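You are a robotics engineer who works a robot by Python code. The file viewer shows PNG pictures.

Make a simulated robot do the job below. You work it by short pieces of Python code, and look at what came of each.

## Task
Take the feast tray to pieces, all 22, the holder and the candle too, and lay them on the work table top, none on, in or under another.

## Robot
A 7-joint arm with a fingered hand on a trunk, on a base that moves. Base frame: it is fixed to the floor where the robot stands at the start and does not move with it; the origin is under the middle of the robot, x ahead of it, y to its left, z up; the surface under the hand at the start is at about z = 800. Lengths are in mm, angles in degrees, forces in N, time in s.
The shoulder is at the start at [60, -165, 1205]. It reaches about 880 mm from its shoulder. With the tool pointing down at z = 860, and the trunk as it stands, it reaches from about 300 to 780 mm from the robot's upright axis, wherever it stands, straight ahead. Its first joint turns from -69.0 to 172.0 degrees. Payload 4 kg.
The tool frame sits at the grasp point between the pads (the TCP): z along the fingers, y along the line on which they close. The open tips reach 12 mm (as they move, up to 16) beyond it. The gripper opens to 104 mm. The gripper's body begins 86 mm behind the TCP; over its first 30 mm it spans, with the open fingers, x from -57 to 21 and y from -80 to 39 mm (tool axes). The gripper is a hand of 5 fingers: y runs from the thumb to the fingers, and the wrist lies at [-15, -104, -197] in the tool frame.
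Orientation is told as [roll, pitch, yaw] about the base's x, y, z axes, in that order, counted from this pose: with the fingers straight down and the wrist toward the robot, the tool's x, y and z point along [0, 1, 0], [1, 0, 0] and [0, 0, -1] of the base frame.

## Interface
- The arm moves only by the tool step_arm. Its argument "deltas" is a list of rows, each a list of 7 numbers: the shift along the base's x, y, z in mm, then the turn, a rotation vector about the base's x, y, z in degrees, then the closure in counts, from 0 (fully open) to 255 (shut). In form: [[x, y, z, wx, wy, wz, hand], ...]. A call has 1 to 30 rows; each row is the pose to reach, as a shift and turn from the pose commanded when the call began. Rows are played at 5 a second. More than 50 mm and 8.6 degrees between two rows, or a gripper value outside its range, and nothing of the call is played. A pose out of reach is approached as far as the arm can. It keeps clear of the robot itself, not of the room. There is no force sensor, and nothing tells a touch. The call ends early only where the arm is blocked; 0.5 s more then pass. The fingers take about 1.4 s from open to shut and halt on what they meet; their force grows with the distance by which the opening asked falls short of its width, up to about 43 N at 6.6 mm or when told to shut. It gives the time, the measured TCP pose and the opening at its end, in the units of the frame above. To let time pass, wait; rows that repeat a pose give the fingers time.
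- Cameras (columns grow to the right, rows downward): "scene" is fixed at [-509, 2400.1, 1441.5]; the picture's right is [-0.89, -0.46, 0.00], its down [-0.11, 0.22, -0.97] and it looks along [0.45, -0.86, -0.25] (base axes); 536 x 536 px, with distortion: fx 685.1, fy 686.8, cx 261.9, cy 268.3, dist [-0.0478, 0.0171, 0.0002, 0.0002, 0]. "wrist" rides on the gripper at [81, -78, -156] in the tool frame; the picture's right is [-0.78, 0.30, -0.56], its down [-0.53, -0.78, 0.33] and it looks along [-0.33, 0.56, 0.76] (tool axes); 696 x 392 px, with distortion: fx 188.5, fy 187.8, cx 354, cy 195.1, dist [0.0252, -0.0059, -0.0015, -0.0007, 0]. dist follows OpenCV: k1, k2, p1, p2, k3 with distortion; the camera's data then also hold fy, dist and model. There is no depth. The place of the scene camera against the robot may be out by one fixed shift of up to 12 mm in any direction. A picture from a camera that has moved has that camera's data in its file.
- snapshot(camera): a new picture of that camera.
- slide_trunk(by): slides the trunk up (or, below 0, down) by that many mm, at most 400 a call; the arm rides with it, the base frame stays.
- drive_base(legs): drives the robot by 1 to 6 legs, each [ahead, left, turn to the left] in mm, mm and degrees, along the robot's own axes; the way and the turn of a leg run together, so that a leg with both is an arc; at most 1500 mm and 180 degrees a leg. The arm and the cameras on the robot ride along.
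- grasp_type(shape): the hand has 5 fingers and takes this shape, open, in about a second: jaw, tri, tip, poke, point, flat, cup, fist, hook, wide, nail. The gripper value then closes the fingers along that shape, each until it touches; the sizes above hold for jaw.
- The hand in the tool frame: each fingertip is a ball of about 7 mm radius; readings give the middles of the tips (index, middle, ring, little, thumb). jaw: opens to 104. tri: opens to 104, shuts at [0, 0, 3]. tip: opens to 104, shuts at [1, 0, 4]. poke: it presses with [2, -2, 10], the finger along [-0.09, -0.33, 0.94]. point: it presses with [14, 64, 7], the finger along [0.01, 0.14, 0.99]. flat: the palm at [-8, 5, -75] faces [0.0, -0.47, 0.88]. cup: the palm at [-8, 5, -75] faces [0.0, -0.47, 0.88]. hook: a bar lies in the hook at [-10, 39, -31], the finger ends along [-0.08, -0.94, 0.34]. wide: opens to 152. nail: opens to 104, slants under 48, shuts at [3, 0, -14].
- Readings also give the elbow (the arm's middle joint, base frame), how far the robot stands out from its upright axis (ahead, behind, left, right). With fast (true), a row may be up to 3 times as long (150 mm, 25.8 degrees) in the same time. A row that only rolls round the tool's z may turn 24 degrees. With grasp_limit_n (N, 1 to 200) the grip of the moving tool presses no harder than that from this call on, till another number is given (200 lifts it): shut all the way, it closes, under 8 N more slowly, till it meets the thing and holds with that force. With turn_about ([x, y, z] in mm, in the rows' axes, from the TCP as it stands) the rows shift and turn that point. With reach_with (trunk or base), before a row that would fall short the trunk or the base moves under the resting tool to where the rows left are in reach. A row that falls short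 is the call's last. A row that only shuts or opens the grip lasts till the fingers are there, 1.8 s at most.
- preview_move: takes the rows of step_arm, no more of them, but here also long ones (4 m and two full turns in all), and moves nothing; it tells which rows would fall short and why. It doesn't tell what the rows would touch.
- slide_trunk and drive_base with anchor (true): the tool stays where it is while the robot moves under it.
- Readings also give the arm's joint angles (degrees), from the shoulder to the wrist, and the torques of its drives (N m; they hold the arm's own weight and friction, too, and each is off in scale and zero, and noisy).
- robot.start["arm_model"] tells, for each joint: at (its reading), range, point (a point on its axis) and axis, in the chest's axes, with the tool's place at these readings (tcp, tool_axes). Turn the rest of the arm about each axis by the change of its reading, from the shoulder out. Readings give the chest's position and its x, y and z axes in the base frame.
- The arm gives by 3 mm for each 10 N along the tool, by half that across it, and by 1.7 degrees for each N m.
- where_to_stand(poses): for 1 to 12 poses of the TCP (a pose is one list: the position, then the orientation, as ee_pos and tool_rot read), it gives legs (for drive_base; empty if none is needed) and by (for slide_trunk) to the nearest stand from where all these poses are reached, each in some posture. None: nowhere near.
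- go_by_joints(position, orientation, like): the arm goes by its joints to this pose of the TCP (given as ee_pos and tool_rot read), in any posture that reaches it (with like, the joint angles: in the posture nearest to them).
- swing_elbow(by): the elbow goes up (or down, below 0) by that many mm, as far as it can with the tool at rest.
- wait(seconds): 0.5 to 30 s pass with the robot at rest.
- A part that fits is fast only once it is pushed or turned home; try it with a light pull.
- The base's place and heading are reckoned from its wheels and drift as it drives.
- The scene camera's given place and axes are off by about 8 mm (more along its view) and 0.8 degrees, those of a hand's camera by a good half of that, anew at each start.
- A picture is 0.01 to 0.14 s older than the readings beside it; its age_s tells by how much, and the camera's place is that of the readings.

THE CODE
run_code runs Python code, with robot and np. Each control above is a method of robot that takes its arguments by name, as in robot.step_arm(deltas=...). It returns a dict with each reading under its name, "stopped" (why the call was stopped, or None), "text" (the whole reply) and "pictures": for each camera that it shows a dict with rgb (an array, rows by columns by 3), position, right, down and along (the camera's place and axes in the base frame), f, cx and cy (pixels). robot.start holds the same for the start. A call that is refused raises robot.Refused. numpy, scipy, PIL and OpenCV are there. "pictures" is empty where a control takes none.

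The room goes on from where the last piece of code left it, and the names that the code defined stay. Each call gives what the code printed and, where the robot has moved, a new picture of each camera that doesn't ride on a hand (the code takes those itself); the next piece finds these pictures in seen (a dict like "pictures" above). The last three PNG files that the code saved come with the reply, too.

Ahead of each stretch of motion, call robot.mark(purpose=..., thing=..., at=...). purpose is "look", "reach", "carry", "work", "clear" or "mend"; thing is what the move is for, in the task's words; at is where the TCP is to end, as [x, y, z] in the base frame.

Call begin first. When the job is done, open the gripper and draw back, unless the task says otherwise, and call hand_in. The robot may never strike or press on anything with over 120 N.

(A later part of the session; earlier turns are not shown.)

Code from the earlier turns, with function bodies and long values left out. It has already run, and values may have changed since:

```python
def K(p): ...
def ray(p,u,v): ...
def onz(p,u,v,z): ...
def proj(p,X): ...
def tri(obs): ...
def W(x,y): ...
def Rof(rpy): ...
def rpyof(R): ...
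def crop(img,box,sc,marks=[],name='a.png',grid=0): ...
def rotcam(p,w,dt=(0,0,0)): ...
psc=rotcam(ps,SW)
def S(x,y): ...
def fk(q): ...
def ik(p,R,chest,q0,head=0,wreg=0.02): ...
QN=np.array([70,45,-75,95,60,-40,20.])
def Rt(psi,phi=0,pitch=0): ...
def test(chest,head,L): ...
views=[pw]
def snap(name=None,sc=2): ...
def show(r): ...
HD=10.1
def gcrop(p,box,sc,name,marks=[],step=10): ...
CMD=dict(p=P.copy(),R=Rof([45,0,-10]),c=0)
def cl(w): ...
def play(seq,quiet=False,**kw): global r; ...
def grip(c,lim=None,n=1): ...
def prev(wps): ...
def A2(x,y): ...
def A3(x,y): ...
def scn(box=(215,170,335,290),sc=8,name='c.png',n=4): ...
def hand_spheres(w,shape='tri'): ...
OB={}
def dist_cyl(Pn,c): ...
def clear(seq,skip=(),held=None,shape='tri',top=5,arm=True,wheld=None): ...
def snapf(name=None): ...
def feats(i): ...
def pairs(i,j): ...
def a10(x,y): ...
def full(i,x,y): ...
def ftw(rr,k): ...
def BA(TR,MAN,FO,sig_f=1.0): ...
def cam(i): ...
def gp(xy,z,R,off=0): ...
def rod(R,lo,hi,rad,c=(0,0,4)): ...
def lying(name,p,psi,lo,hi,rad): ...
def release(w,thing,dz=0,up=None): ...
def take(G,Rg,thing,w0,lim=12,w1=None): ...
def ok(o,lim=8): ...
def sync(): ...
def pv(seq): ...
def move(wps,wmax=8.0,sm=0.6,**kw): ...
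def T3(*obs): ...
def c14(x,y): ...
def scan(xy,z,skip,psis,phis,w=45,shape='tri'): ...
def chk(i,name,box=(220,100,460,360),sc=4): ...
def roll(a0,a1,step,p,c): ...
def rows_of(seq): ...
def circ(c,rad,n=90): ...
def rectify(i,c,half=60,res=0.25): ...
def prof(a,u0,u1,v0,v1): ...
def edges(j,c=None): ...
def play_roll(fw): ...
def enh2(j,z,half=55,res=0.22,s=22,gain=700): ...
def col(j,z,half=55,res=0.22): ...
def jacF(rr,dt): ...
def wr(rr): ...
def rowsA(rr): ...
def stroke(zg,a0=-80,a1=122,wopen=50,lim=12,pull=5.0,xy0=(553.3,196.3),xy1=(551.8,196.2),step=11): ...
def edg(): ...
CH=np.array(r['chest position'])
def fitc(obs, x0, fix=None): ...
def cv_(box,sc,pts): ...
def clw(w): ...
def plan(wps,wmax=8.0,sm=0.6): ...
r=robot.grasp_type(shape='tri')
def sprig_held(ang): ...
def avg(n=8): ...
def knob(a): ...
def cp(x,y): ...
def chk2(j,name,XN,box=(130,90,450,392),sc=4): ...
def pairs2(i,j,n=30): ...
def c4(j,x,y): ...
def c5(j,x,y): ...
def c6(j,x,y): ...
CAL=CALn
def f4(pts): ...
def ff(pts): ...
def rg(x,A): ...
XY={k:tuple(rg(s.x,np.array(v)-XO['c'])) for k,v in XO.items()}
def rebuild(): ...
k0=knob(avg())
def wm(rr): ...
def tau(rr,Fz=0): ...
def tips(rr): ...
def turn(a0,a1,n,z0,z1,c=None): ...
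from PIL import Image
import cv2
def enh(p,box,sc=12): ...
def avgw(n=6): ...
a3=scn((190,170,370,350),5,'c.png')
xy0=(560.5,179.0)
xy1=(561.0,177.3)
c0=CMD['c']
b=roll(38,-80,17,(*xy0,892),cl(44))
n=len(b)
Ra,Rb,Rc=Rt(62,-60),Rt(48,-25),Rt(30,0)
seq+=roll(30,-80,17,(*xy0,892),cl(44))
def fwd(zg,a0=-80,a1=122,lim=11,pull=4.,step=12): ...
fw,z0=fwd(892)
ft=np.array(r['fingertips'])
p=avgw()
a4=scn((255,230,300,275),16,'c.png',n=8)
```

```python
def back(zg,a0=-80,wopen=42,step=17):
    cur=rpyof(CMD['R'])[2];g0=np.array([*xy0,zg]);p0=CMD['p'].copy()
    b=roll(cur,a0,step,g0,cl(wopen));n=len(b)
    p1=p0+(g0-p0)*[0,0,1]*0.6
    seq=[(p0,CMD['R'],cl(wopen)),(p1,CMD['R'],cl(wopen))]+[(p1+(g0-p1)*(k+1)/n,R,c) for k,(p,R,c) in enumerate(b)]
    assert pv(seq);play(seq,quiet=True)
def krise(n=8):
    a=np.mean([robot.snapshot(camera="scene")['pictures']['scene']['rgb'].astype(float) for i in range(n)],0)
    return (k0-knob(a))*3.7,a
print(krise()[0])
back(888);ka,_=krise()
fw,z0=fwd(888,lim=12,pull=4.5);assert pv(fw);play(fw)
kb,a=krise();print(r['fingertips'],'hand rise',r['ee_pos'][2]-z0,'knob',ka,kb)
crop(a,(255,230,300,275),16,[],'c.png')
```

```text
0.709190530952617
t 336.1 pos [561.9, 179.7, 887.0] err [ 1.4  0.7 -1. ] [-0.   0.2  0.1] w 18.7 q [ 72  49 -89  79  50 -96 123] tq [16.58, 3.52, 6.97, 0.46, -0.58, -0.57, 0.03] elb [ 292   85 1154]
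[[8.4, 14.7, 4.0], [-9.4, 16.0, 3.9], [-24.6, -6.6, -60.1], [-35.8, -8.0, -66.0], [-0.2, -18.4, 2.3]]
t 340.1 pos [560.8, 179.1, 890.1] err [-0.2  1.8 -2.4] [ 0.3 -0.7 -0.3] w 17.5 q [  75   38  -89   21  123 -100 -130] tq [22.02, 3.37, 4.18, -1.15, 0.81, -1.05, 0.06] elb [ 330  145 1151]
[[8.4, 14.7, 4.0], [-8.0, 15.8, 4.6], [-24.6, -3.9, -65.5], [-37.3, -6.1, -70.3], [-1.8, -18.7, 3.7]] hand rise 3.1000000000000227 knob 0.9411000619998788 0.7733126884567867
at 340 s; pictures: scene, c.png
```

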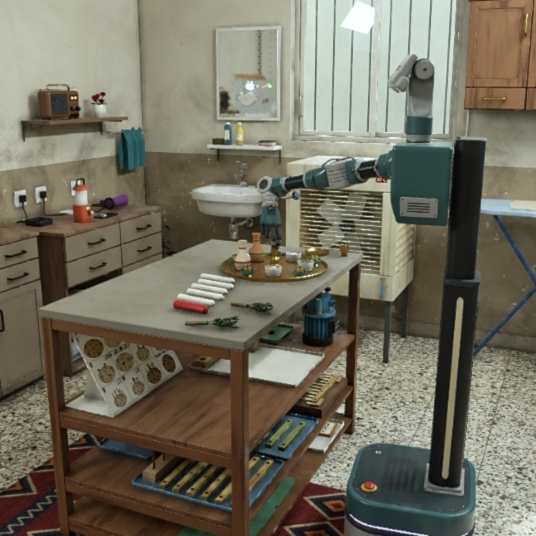

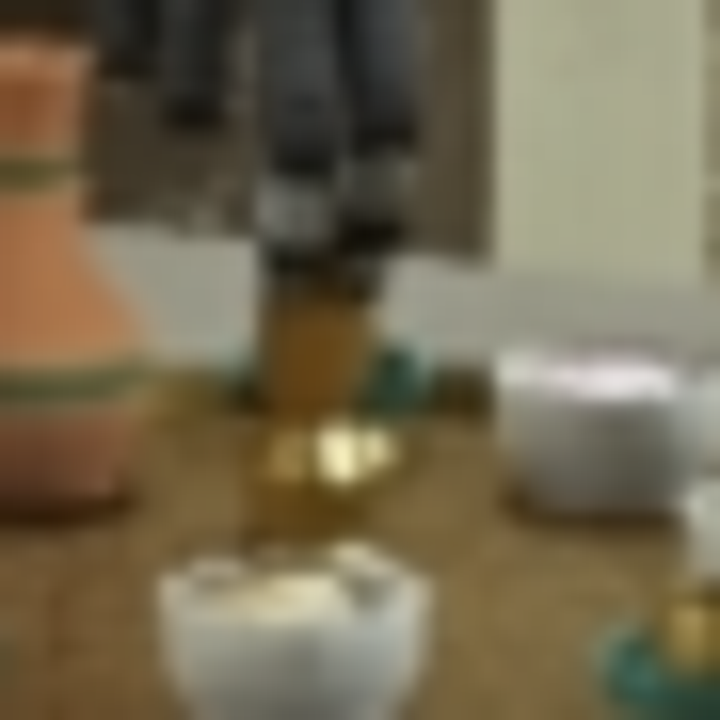

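```python
pA=p;pB=avgw()
def side(ps,box,sc,name):
    ims=[cv2.resize(np.clip(q['rgb'][box[1]:box[3],box[0]:box[2]]*1.3,0,255).astype(np.uint8),None,fx=sc,fy=sc,interpolation=cv2.INTER_CUBIC) for q in ps]
    Image.fromarray(np.vstack(ims)).save(name)
side([pA,pB],(280,200,385,268),10,'w.png')
```

```text
at 340 s; pictures: w.png
```

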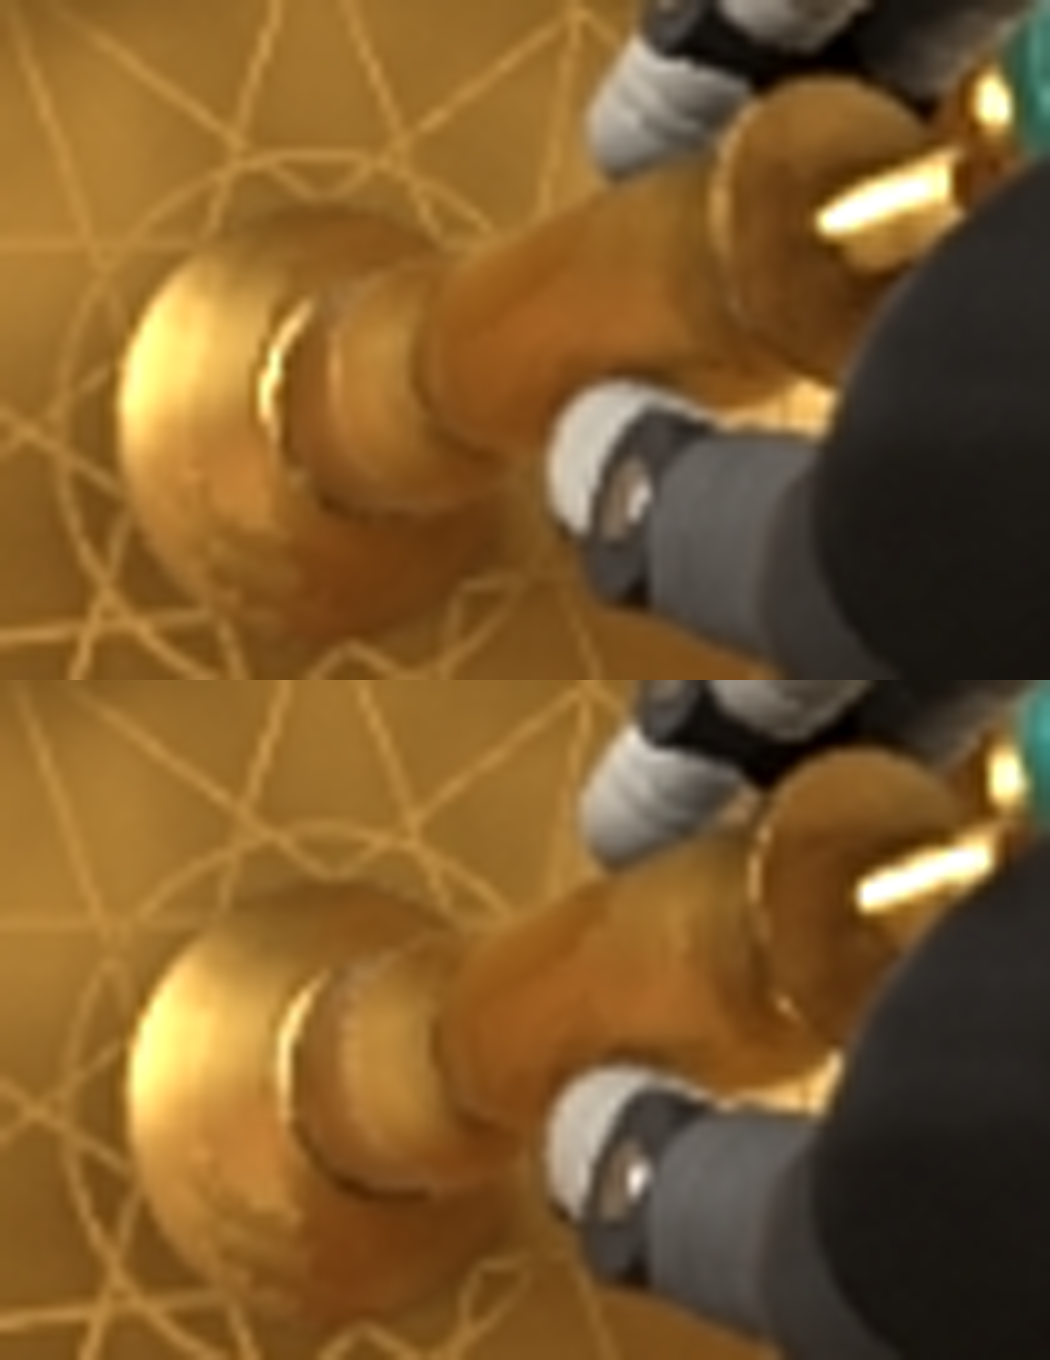

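```python
def edge_u(q,v0,u0,u1,sign):
    g=q['rgb'][v0-1:v0+2,u0:u1].mean((0,2));return g.round().astype(int)
for q,uc,uk in((pA,351.2,291.5),(pB,355.1,292.4)):
    c=rotcam(q,CAL[:3],CAL[3:]);t=np.linspace(0,2*np.pi,360)
    circ=lambda rr,z: proj(c,np.c_[561.5+rr*np.cos(t),177.7+rr*np.sin(t),z+0*t])[:,0].min()
    print(circ(28,804),[round(circ(15,z),2) for z in (920,922,924,926)])
    print(edge_u(q,240,287,298,1),edge_u(q,220,347,360,1))
```

```text
293.70588603094 [np.float64(353.05), np.float64(354.37), np.float64(355.71), np.float64(357.08)]
[ 74  69  66  62  86 161 181 169 156 144 137] [70 64 62 64 97 93 58 53 55 53 50 46 48]
293.9907883837617 [np.float64(355.2), np.float64(356.57), np.float64(357.97), np.float64(359.4)]
[ 84  73  66  63  61  91 170 180 168 157 147] [78 76 75 73 68 64 65 69 96 51 49 52 52]
at 340 s; pictures: none, as the robot has not moved
```

```python
kprev=kb;zg=888
def strokes(n):
    global zg,kprev
    for i in range(n):
        zg+=0.5
        back(zg);ka,_=krise()
        fw,z0=fwd(zg,lim=12,pull=5.5);assert pv(fw);play(fw)
        kb,a=krise();ez=r['ee_pos'][2]-CMD['p'][2]
        print(r['fingertips'],'hand rise',round(r['ee_pos'][2]-z0,1),'knob',round(ka,2),round(kb,2),'ez',round(ez,1))
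        if kb-ka>2.0 or ez>-1.2: print('maybe free');break
    crop(a,(255,230,300,275),16,[],'c.png');q=avgw(3);side([q],(280,200,385,268),10,'w.png')
strokes(3)
```

```text
t 346.3 pos [560.7, 179.0, 887.6] err [ 0.2  0.  -0.9] [-0.1  0.2 -0.1] w 17.0 q [ 73  49 -90  79  51 -96 124] tq [16.52, 1.9, 7.18, 1.16, -0.3, -0.28, 0.02] elb [ 294   86 1155]
[[9.7, 15.7, 5.3], [-9.2, 16.1, 4.1], [-24.6, -7.1, -60.2], [-36.5, -7.5, -65.1], [0.0, -17.8, 3.5]]
t 350.7 pos [560.3, 177.8, 891.1] err [-0.7  0.5 -2.9] [ 0.2 -0.5 -0.4] w 15.8 q [  74   37  -84   20  118 -100 -129] tq [22.86, 4.04, 4.89, -0.1, 1.06, -1.53, 0.19] elb [ 328  147 1150]
[[8.4, 14.1, 5.6], [-9.3, 14.7, 4.4], [-24.2, -5.3, -64.8], [-37.1, -6.7, -69.7], [0.0, -17.8, 3.5]] hand rise 3.5 knob 1.21 1.49 ez -2.9
t 357.2 pos [561.6, 178.7, 887.0] err [ 1.1 -0.3 -2. ] [-0.1  0.1 -0.1] w 21.2 q [ 73  49 -90  78  51 -96 124] tq [18.32, 2.78, 7.88, -0.42, -1.01, -0.4, 0.05] elb [ 296   84 1161]
[[9.5, 15.7, 4.2], [-7.8, 16.2, 3.3], [-25.0, -6.0, -65.0], [-36.2, -6.5, -69.3], [0.1, -17.5, 2.3]]
t 361.1 pos [561.5, 177.7, 891.6] err [ 0.5  0.4 -2.9] [ 0.5 -0.8 -0.8] w 16.8 q [  74   37  -86   21  120 -100 -130] tq [23.78, 1.86, 4.97, 0.23, 1.42, -0.68, -0.06] elb [ 330  149 1154]
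[[9.5, 15.7, 4.2], [-8.7, 15.8, 3.9], [-25.8, -5.0, -66.3], [-36.7, -5.2, -71.0], [-0.6, -17.1, 2.6]] hand rise 4.6 knob 1.74 1.97 ez -2.9
t 368.4 pos [561.7, 179.4, 888.9] err [ 1.2  0.4 -0.6] [-0.1  0.3 -0.1] w 19.6 q [ 71  49 -87  79  49 -97 122] tq [17.47, 3.41, 7.72, 1.11, -0.55, -0.62, 0.05] elb [ 292   85 1154]
[[8.7, 16.1, 4.0], [-9.6, 15.0, 4.1], [-24.4, -6.2, -63.7], [-35.4, -6.0, -68.5], [-0.3, -18.0, 1.8]]
t 372.4 pos [561.4, 178.2, 893.3] err [ 0.4  0.9 -1.7] [ 0.2 -0.6 -0.3] w 18.1 q [  73   37  -82   20  117 -100 -130] tq [23.44, 4.14, 4.39, 0.35, 1.11, -1.23, 0.13] elb [ 332  148 1156]
[[8.4, 15.0, 4.0], [-8.1, 14.5, 4.8], [-25.0, -3.8, -65.8], [-35.9, -6.0, -71.6], [-1.5, -17.8, 2.9]] hand rise 4.4 knob 1.59 3.05 ez -1.7
at 372 s; pictures: scene, c.png, w.png
```

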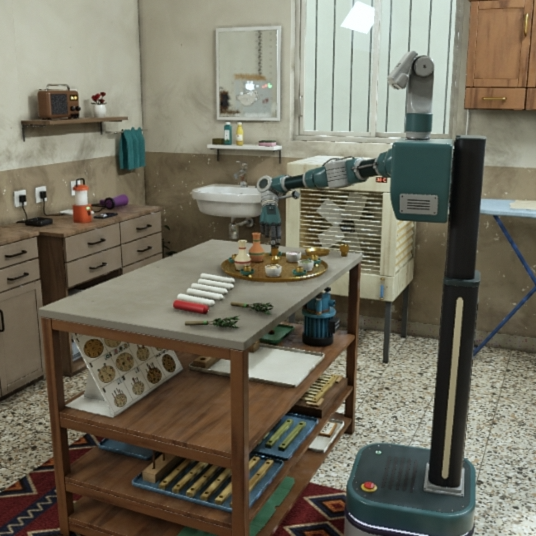

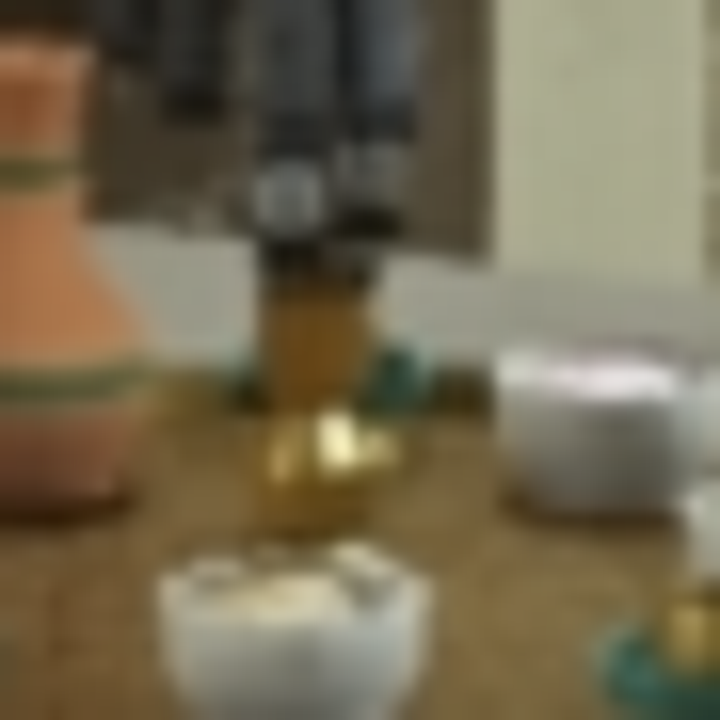

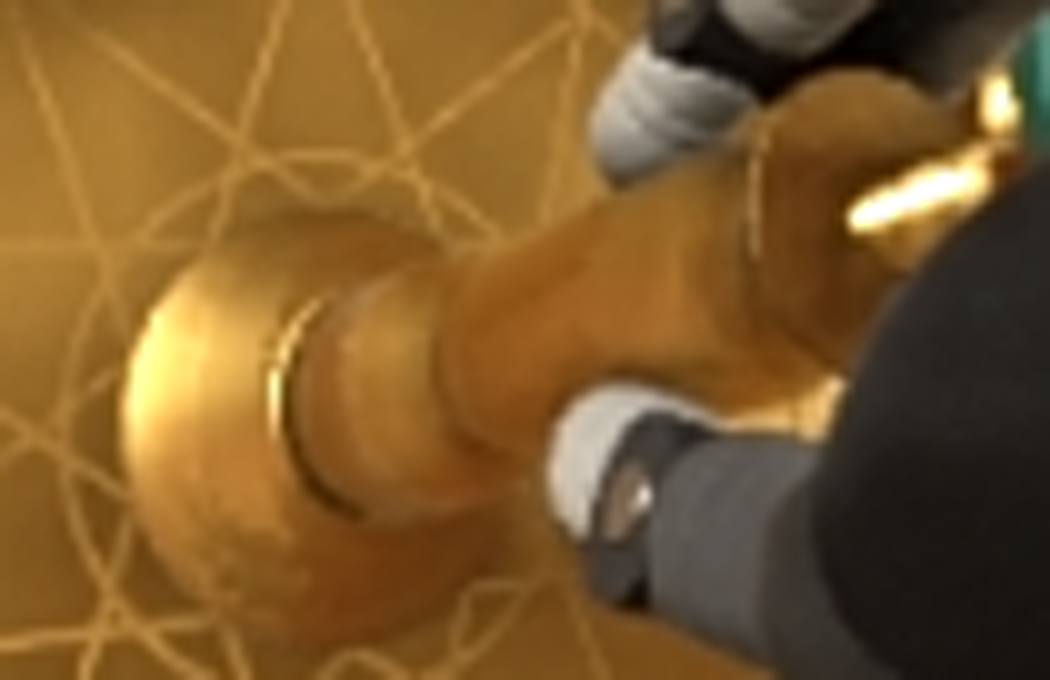

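```python
from scipy.ndimage import map_coordinates
def colz(q):
    c=rotcam(q,CAL[:3],CAL[3:]);g=q['rgb'].astype(float).mean(2)
    hd=np.array(c['position'][:2])-[561.5,177.7];t0=np.arctan2(hd[1],hd[0])
    t=t0+np.radians(np.linspace(-35,25,25))
    def ring(rr,z,d=(0,0)):
        uv=proj(c,np.c_[561.5+d[0]+rr*np.cos(t),177.7+d[1]+rr*np.sin(t),z+0*t]);return map_coordinates(g,[uv[:,1],uv[:,0]],order=3).mean()
    rs=np.arange(25,35,0.1);e=[ring(x-.6,804)-ring(x+.6,804) for x in rs];off=rs[np.argmax(e)]-28
    d=off*hd/np.linalg.norm(hd)*0.75
    zs=np.arange(916,938,0.1);e=[2*ring(15,z,d)-ring(15,z-2,d)-ring(15,z+2,d) for z in zs]
    return round(zs[np.argmax(e)],1),round(off,1),round(max(e))
pC=avgw()
for q in (pA,pB,pC): print(colz(q))
```

```text
(np.float64(920.9), np.float64(2.9), 21)
(np.float64(936.8), np.float64(2.1), 19)
(np.float64(924.6), np.float64(3.4), 27)
at 372 s; pictures: none, as the robot has not moved
```

```python
def colz(q,zexp):
    c=rotcam(q,CAL[:3],CAL[3:]);g=q['rgb'].astype(float).mean(2)
    hd=np.array(c['position'][:2])-[561.5,177.7];t0=np.arctan2(hd[1],hd[0])
    t=t0+np.radians(np.linspace(-35,25,25))
    def ring(rr,z,d=(0,0)):
        uv=proj(c,np.c_[561.5+d[0]+rr*np.cos(t),177.7+d[1]+rr*np.sin(t),z+0*t]);return map_coordinates(g,[uv[:,1],uv[:,0]],order=3).mean()
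    rs=np.arange(25,35,0.1);e=[ring(x-.6,804)-ring(x+.6,804) for x in rs];off=rs[np.argmax(e)]-28
    d=off*hd/np.linalg.norm(hd)*0.75
    zs=np.arange(zexp-3,zexp+7,0.1);e=[2*ring(15,z,d)-ring(15,z-2,d)-ring(15,z+2,d) for z in zs]
    return round(float(zs[np.argmax(e)]),1),round(float(off),1),round(max(e))
print(colz(pB,922));zc=924.5;zg=890.5
def strokes(n):
    global zg,zc
    for i in range(n):
        zg+=0.85
        back(zg);ka,_=krise()
        fw,z0=fwd(zg,lim=13,pull=6.5);assert pv(fw);play(fw)
        kb,a=krise();ez=r['ee_pos'][2]-CMD['p'][2];q=avgw(4);z=colz(q,zc+.85)
        print('hand rise',round(r['ee_pos'][2]-z0,1),'knob',round(ka,2),round(kb,2),'ez',round(ez,1),'collar',z,'exp',zc+.85)
        if z[0]>zc+.85+1.2 or ez>-1.4: print('maybe free');break
        zc=0.5*(zc+.85)+0.5*z[0]
    crop(a,(255,230,300,275),16,[],'c.png');side([q],(280,200,385,268),10,'w.png')
strokes(4)
```

```text
(922.2, 2.1, 19)
t 379.1 pos [560.0, 178.8, 890.6] err [-0.5 -0.2 -0.8] [0.  0.3 0. ] w 18.4 q [ 72  49 -88  79  50 -97 123] tq [16.38, 2.45, 7.17, 0.88, -0.45, -0.18, 0.03] elb [ 290   83 1156]
[[8.4, 16.3, 4.2], [-9.3, 14.7, 3.9], [-23.5, -6.8, -60.3], [-36.7, -8.1, -66.2], [-0.1, -17.8, 2.3]]
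t 383.2 pos [560.5, 179.3, 894.6] err [-0.5  2.  -3.2] [ 0.1 -0.7 -0.2] w 17.2 q [  75   39  -88   24  121  -99 -128] tq [22.77, 4.78, 4.31, -1.09, 0.76, -1.97, 0.31] elb [ 325  140 1159]
hand rise 4.0 knob 3.23 3.33 ez -3.2 collar (924.0, 3.0, 35) exp 925.35
t 389.3 pos [561.7, 179.8, 892.1] err [ 1.2  0.8 -0.1] [-0.   0.1 -0.1] w 17.8 q [ 72  49 -87  79  50 -97 123] tq [17.07, 3.83, 7.33, 0.24, -0.65, -0.51, 0.02] elb [ 291   84 1158]
[[8.1, 16.0, 3.7], [-8.9, 15.8, 3.3], [-24.4, -6.0, -60.8], [-35.2, -7.8, -67.2], [-0.2, -17.2, 2.8]]
t 393.9 pos [561.4, 180.1, 899.8] err [0.4 2.8 1.1] [-0.1 -0.9 -0.2] w 18.1 q [  75   37  -85   20  118 -101 -130] tq [18.07, 2.62, 2.57, -0.52, 0.12, 0.02, -0.06] elb [ 329  146 1157]
hand rise 7.7 knob 3.45 10.43 ez 1.1 collar (925.7, 2.6, 5) exp 925.525
maybe free
at 394 s; pictures: scene, c.png, w.png
```

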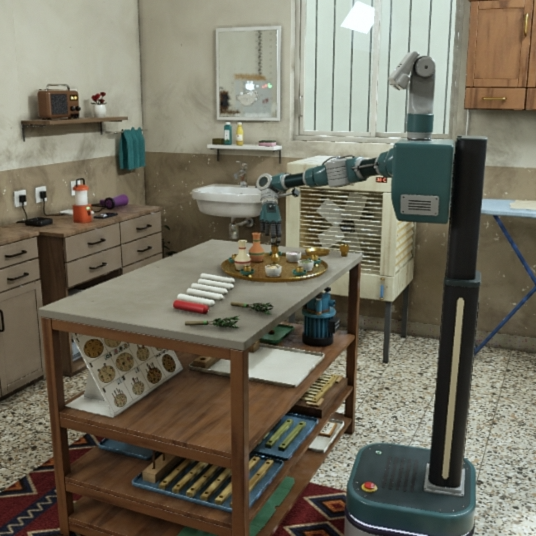

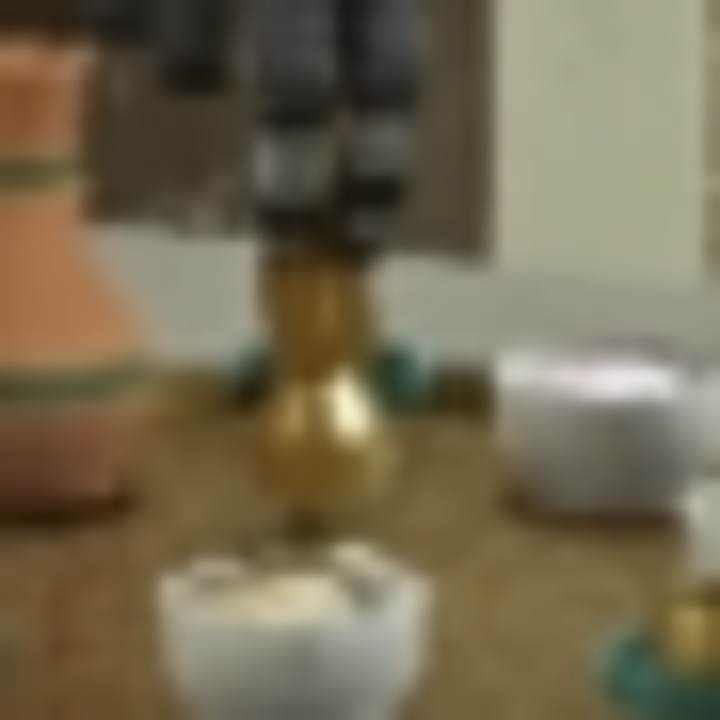

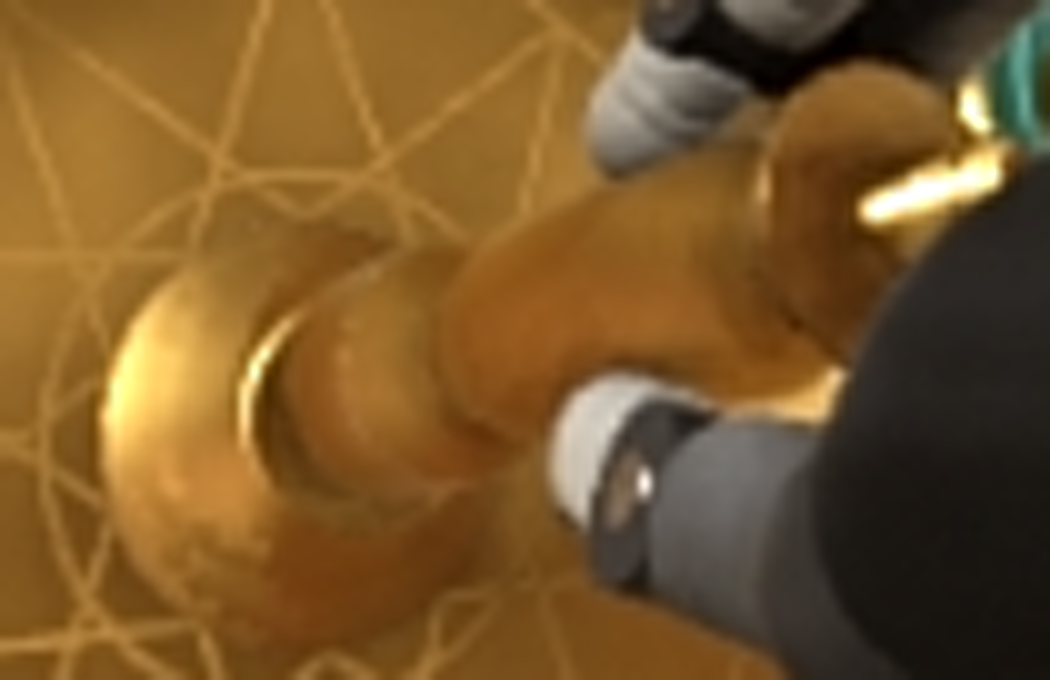

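```python
print(OB['sprig1'],OB['wD'],OB['wB'],sep='\n')
OB['boss']=[(*XY['c'],28,800,808),(*XY['c'],18,800,823)];OB.pop('stem',None)
held=np.array([[0,0,z,rr] for z,rr in((-45,4),(-32,15),(0,12),(25,12),(58,16),(74,5))],float)
for psi in (60,75,90):
  for gxy in ((420,592),):
    R=Rt(psi,-48);g=gp(gxy,816,R);q,e,el=ik(g,R,CH,QN,HD);print(psi,q.round(),round(e,1),el.round())
    g2=gp(np.array(gxy)+27*R[:2,2]/np.linalg.norm(R[:2,2]),885,R)
    seq=plan([((561,177.3,935),None,None,12),((520,330,975),Rt((122+psi)/2,-20),None,35),(g2+[0,-30,30],R,None,35),(g2,R,None,20)])
    clear(seq,skip=('boss',),held=held);print(pv(seq))
```

```text
[(np.float64(474.3397666922744), np.float64(644.0251780213816), 6, 800, 812), (np.float64(456.7232734555054), np.float64(651.1427032962839), 6, 800, 812), (np.float64(438.1795963641697), np.float64(658.6348351646022), 6, 800, 812), (np.float64(415.0), np.float64(668.0), 7, 800, 814), (np.float64(387.1844843629964), np.float64(679.2381978024773), 10, 800, 820), (np.float64(368.6408072716606), np.float64(686.7303296707956), 16, 800, 832), (np.float64(350.0971301803249), np.float64(694.2224615391139), 22, 800, 844), (np.float64(336.1893723618231), np.float64(699.8415604403525), 22, 800, 844)]
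[(np.float64(666.6384963187159), np.float64(611.7202044389725), 10, 800, 820), (np.float64(654.6841599416149), np.float64(612.7660733519443), 10, 800, 820), (np.float64(642.7298235645139), np.float64(613.8119422649163), 10, 800, 820), (np.float64(630.775487187413), np.float64(614.8578111778882), 10, 800, 820), (np.float64(618.821150810312), np.float64(615.9036800908601), 10, 800, 820), (np.float64(606.8668144332111), np.float64(616.949549003832), 10, 800, 820), (np.float64(594.9124780561101), np.float64(617.9954179168038), 10, 800, 820), (np.float64(582.9581416790091), np.float64(619.0412868297758), 10, 800, 820), (np.float64(571.0038053019083), np.float64(620.0871557427477), 10, 800, 820), (np.float64(559.0494689248073), np.float64(621.1330246557195), 10, 800, 820), (np.float64(547.0951325477064), np.float64(622.1788935686915), 10, 800, 820), (np.float64(535.1407961706054), np.float64(623.2247624816633), 10, 800, 820), (np.float64(523.1864597935045), np.float64(624.2706313946353), 10, 800, 820)]
[(np.float64(681.6308857148994), np.float64(551.5458929534772), 10, 800, 820), (np.float64(669.6765493377984), np.float64(552.591761866449), 10, 800, 820), (np.float64(657.7222129606974), np.float64(553.637630779421), 10, 800, 820), (np.float64(645.7678765835965), np.float64(554.6834996923928), 10, 800, 820), (np.float64(633.8135402064955), np.float64(555.7293686053647), 10, 800, 820), (np.float64(621.8592038293946), np.float64(556.7752375183367), 10, 800, 820), (np.float64(609.9048674522936), np.float64(557.8211064313085), 10, 800, 820), (np.float64(597.9505310751927), np.float64(558.8669753442805), 10, 800, 820), (np.float64(585.9961946980917), np.float64(559.9128442572523), 10, 800, 820), (np.float64(574.0418583209909), np.float64(560.9587131702242), 10, 800, 820), (np.float64(562.0875219438899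), np.float64(562.0045820831962), 10, 800, 820), (np.float64(550.1331855667889), np.float64(563.050450996168), 10, 800, 820)]
60 [  56.   16. -101.  101.   -6.  -81.   36.] 0.0 [ 296.  264. 1037.]
18 rows [('table', (24, 0)), ('nuts', (46, 5)), ('wB', (51, 17)), ('v1', (57, 0)), ('wD', (60, 17))] jm 8
True
75 [ 52.  24. -96. 106.  -9. -65.  24.] 0.0 [ 281.  214. 1028.]
19 rows [('table', (23, 0)), ('wB', (43, 18)), ('wD', (44, 18)), ('nuts', (47, 5)), ('v1', (57, 0))] jm 8
True
90 [ 49.  31. -91. 107.  -5. -47.  10.] 0.0 [ 265.  174. 1028.]
19 rows [('table', (23, 0)), ('wD', (30, 18)), ('sprig1', (44, 18)), ('nuts', (46, 5)), ('wB', (47, 17))] jm 8
True
at 394 s; pictures: scene
```

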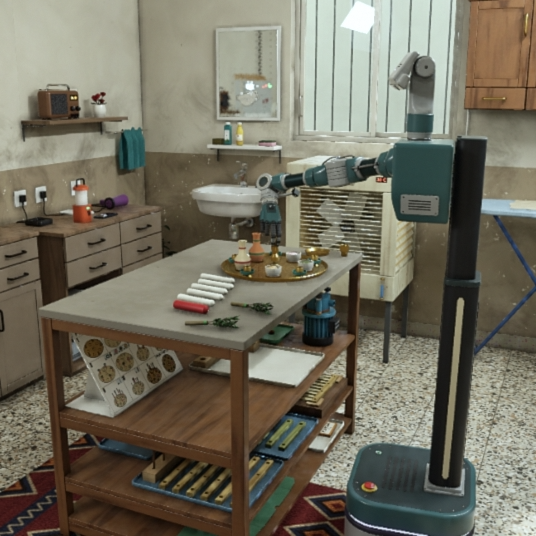

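```python
R=Rt(82,-48);gxy=np.array([410,596.]);hz=R[:2,2]/np.linalg.norm(R[:2,2])
g2=gp(gxy+27*hz,878,R)
robot.mark(purpose='carry',thing='stem of the holder',at=gp(gxy,816,R).round().tolist())
wps=[((561,178,935),None,None,12),((520,330,970),Rt(102,-20),None,35),(g2+[5,-35,35],R,None,35),(g2,R,None,18)]
ok(clear(plan(wps),skip=('boss',),held=held));move(wps)
print(r['fingertips'])
q=avgw(4);c=rotcam(q,CAL[:3],CAL[3:]);Rm=Rof(r['tool_rot']);P=np.array(r['ee_pos'])
mk=proj(c,[P+Rm@[0,0,z] for z in(-32,4,67,77)])
gcrop(q,(270,170,400,280),8,'w.png',[tuple(m) for m in mk])
a=np.mean([robot.snapshot(camera="scene")['pictures']['scene']['rgb'].astype(float) for i in range(6)],0)
mk=proj(psc,[P+Rm@[0,0,z] for z in(-32,4,67,77)]);u,v=mk[1].astype(int)
crop(a,(u-40,v-30,u+30,v+35),14,[tuple(m) for m in mk],'c.png')
```

```text
19 rows [('table', (24, 0)), ('wD', (39, 18)), ('nuts', (43, 5)), ('sprig1', (43, 18)), ('wB', (51, 17))] jm 8
t 398.7 pos [434.1, 592.3, 880.3] err [ 0.3 -0.4 -0.4] [-0.  -0.3 -0.4] w 19.0 q [ 52  29 -87 111   0 -59  10] tq [14.9, 0.52, 8.07, 4.66, -1.03, 0.34, -0.02] elb [ 291  182 1042]
[[8.4, 16.3, 4.0], [-8.4, 15.5, 2.7], [-24.8, -4.1, -66.4], [-37.3, -4.4, -70.8], [-1.1, -16.4, 1.2]]
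at 399 s; pictures: scene, w.png, c.png
```

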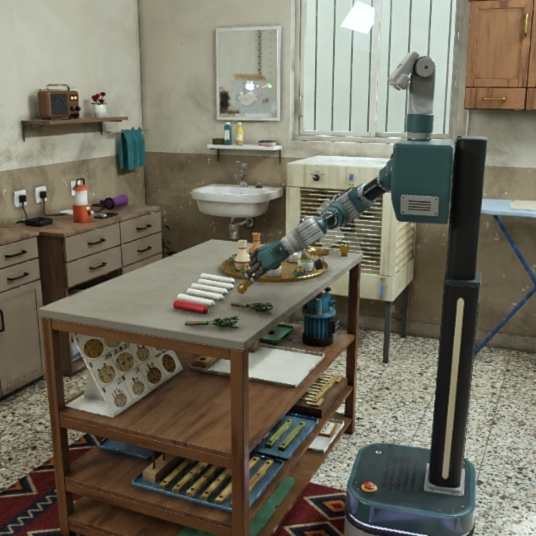

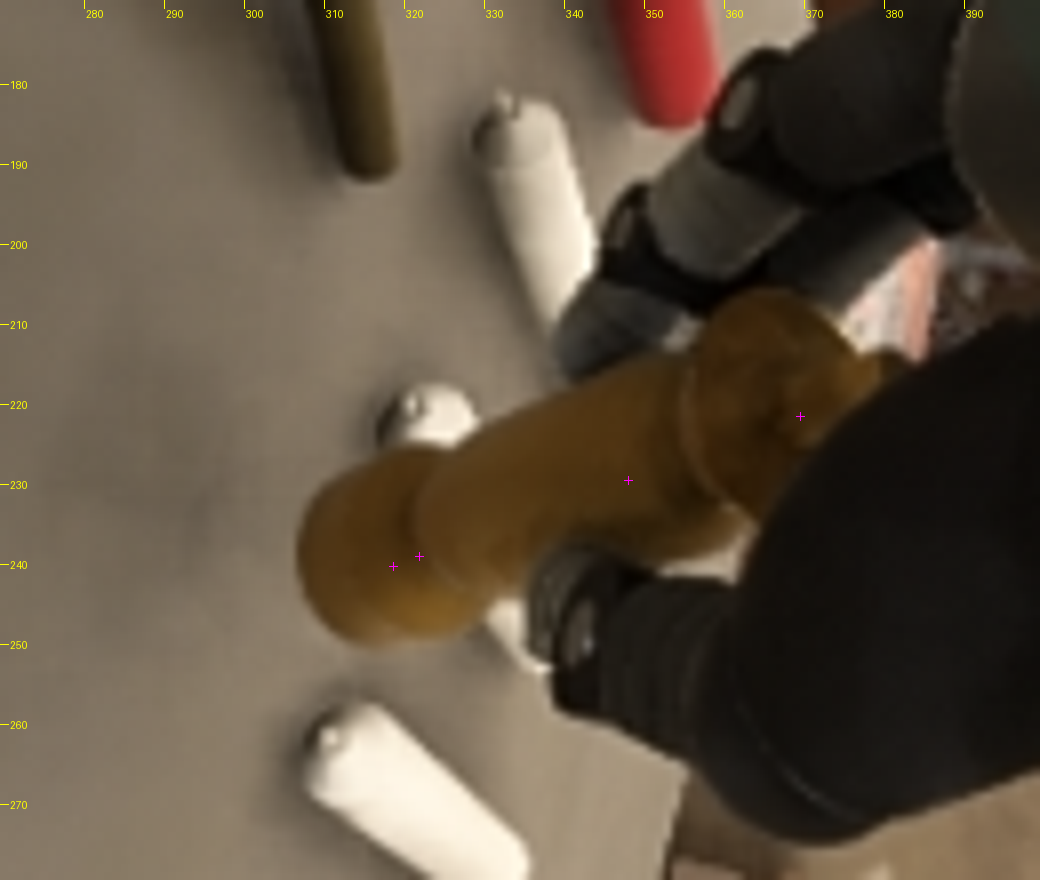

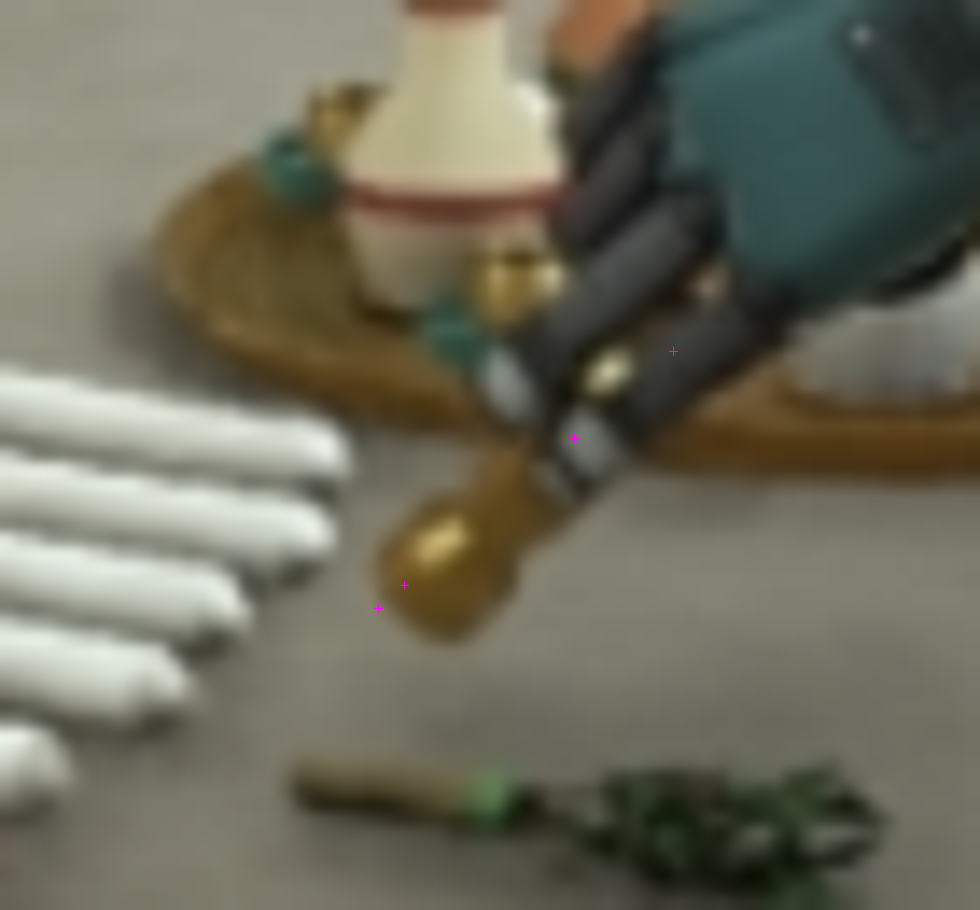

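```python
L=65;seq=[(gp(gxy+27*hz,868,R),R,CMD['c'])]
for al in (45,40,34,27,20,13,7,2,0):
    s,cx=np.sin(np.radians(al)),np.cos(np.radians(al))
    seq.append((gp(gxy+(L-(L*cx-15.5*s))*hz,801.5+L*s+15.5*cx,R),R,CMD['c']))
assert pv(seq);play(seq,grasp_limit_n=9);print(r['fingertips'])
q=avgw(4);c=rotcam(q,CAL[:3],CAL[3:]);G=np.array([*gxy,815.5]);H=np.array([*hz,0])
mk=proj(c,[G+H*s for s in(-54,-36,0,65)])
gcrop(q,(250,150,420,290),7,'w.png',[tuple(m) for m in mk])
a=np.mean([robot.snapshot(camera="scene")['pictures']['scene']['rgb'].astype(float) for i in range(6)],0)
mk=proj(psc,[G+H*s for s in(-54,-36,0,65)]);u,v=mk[2].astype(int)
crop(a,(u-35,v-35,u+35,v+25),14,[tuple(m) for m in mk],'c.png')
```

```text
t 401.2 pos [407.4, 597.1, 820.4] err [0.3 0.7 0.7] [ 0.  -0.5 -0.3] w 17.1 q [ 45  27 -90 106 -11 -57  16] tq [12.39, -0.19, 6.25, 4.16, -0.64, 0.13, 0.12] elb [ 268  190 1009]
[[8.4, 15.9, 3.4], [-8.4, 15.5, 2.7], [-24.8, -4.1, -66.4], [-37.3, -4.4, -70.8], [0.4, -17.9, 3.1]]
at 401 s; pictures: scene, w.png, c.png
```

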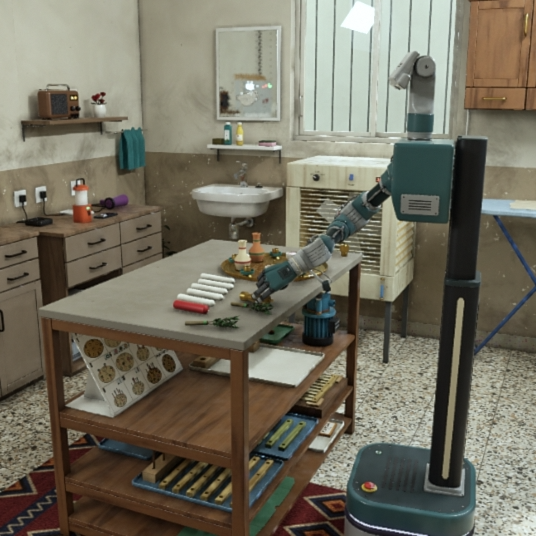

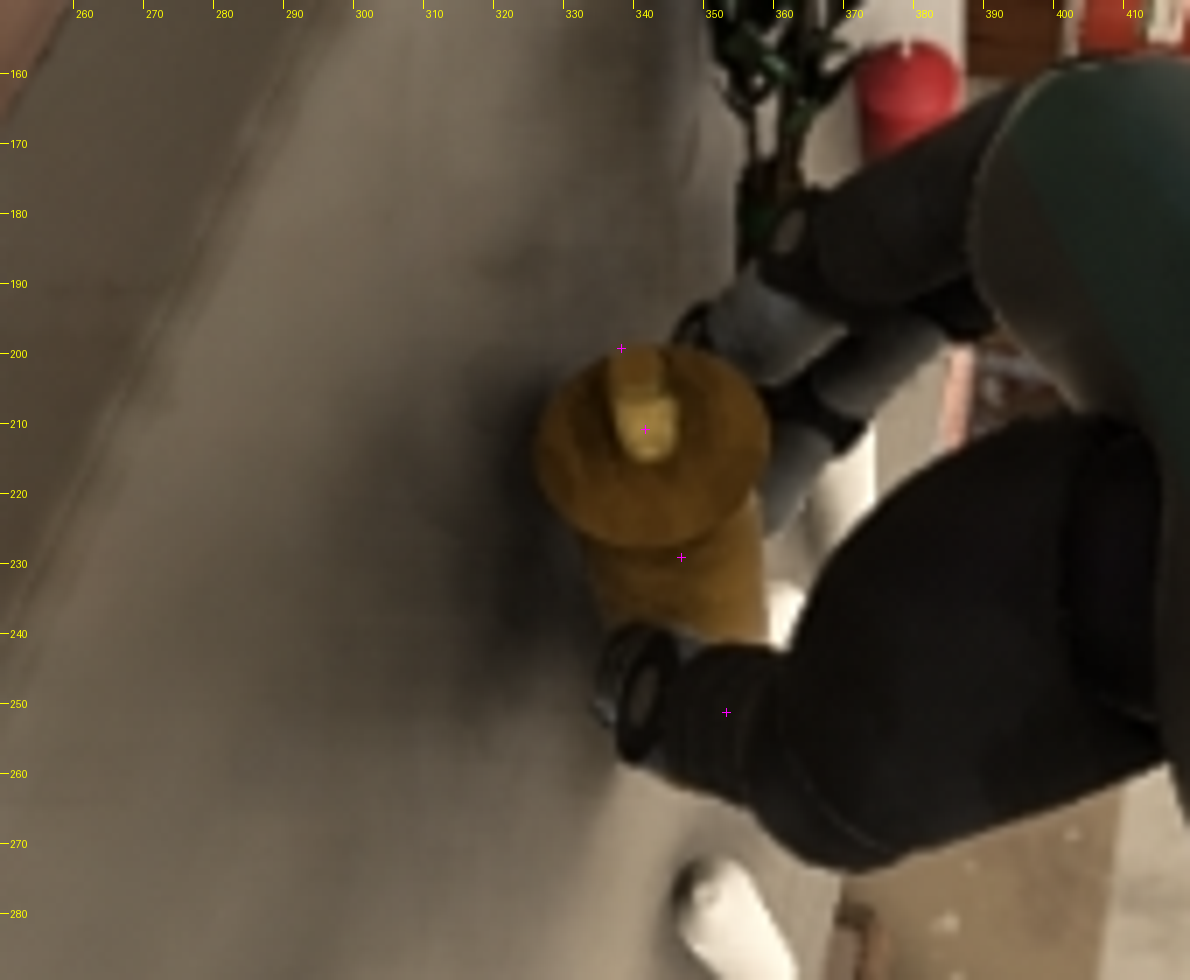

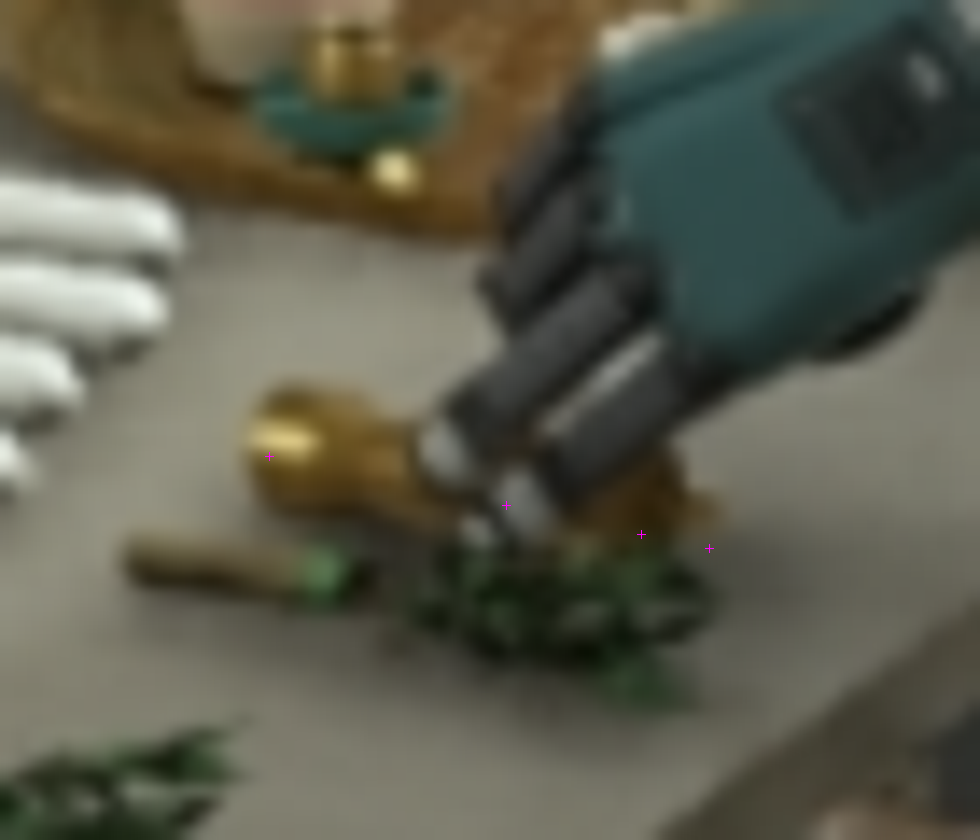

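```python
release(40,'stem of the holder',dz=-2.5)
G=np.array([*gxy]);OB['stemL']=[(*(G+hz*s),rr,800,815.5+rr) for s,rr in((-50,4),(-34,15),(-15,12),(0,12),(15,12),(30,12),(52,16))]
Rn=Rt(62,0);gn=gp(XY['nuts'],826,Rn)
robot.mark(purpose='reach',thing='bowl of nuts',at=gn.round().tolist())
p0=CMD['p']
wps=[(p0+[-8,0,35],None,None,15),((450,450,900),Rt(72,-22),cl(60),38),(gn+[0,10,55],Rn,cl(78),35),(gn+[0,0,38],Rn,None,15)]
ok(clear(plan(wps)),2);move(wps)
def circ(xy,rr,z,n=24): t=np.linspace(0,2*np.pi,n,endpoint=False);return np.c_[xy[0]+rr*np.cos(t),xy[1]+rr*np.sin(t),z+0*t]
def look(xy,rr,z,name='w.png',half=55,sc=9):
    q=avgw(3);views.append(q);c=cam(-1);mk=proj(c,circ(xy,rr,z));u,v=mk.mean(0).astype(int)
    gcrop(q,(u-half,max(0,v-half),u+half,min(392,v+half)),sc,name,[tuple(m) for m in mk]);return q
q=look(XY['nuts'],29.2,837);Image.fromarray(q['rgb'].astype(np.uint8)).resize((1392,784),Image.BICUBIC).save('w2.png')
a=scn((160,230,340,340),6,'c.png')
```

```text
t 403.1 pos [407.7, 597.2, 817.2] err [0.6 0.8 0. ] [-0.  -0.3 -0.3] w 39.0 q [ 44  27 -90 106 -11 -56  16] tq [12.19, -0.1, 6.31, 4.84, -0.74, 0.23, 0.06] elb [ 265  189 1007]
14 rows [('table', (6, 0)), ('stemL', (7, 0)), ('sprig1', (18, 0)), ('nuts', (23, 13)), ('sA', (39, 13))] jm 25
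t 406.5 pos [509.1, 290.2, 867.4] err [-0.1  1.7 -0.6] [-0.2 -0.1 -0.3] w 81.0 q [ 59  63 -78  89 100 -42 -39] tq [13.23, 6.13, 8.05, 1.44, 0.19, 0.6, 0.08] elb [ 223   18 1150]
at 407 s; pictures: scene, w.png, w2.png, c.png
```

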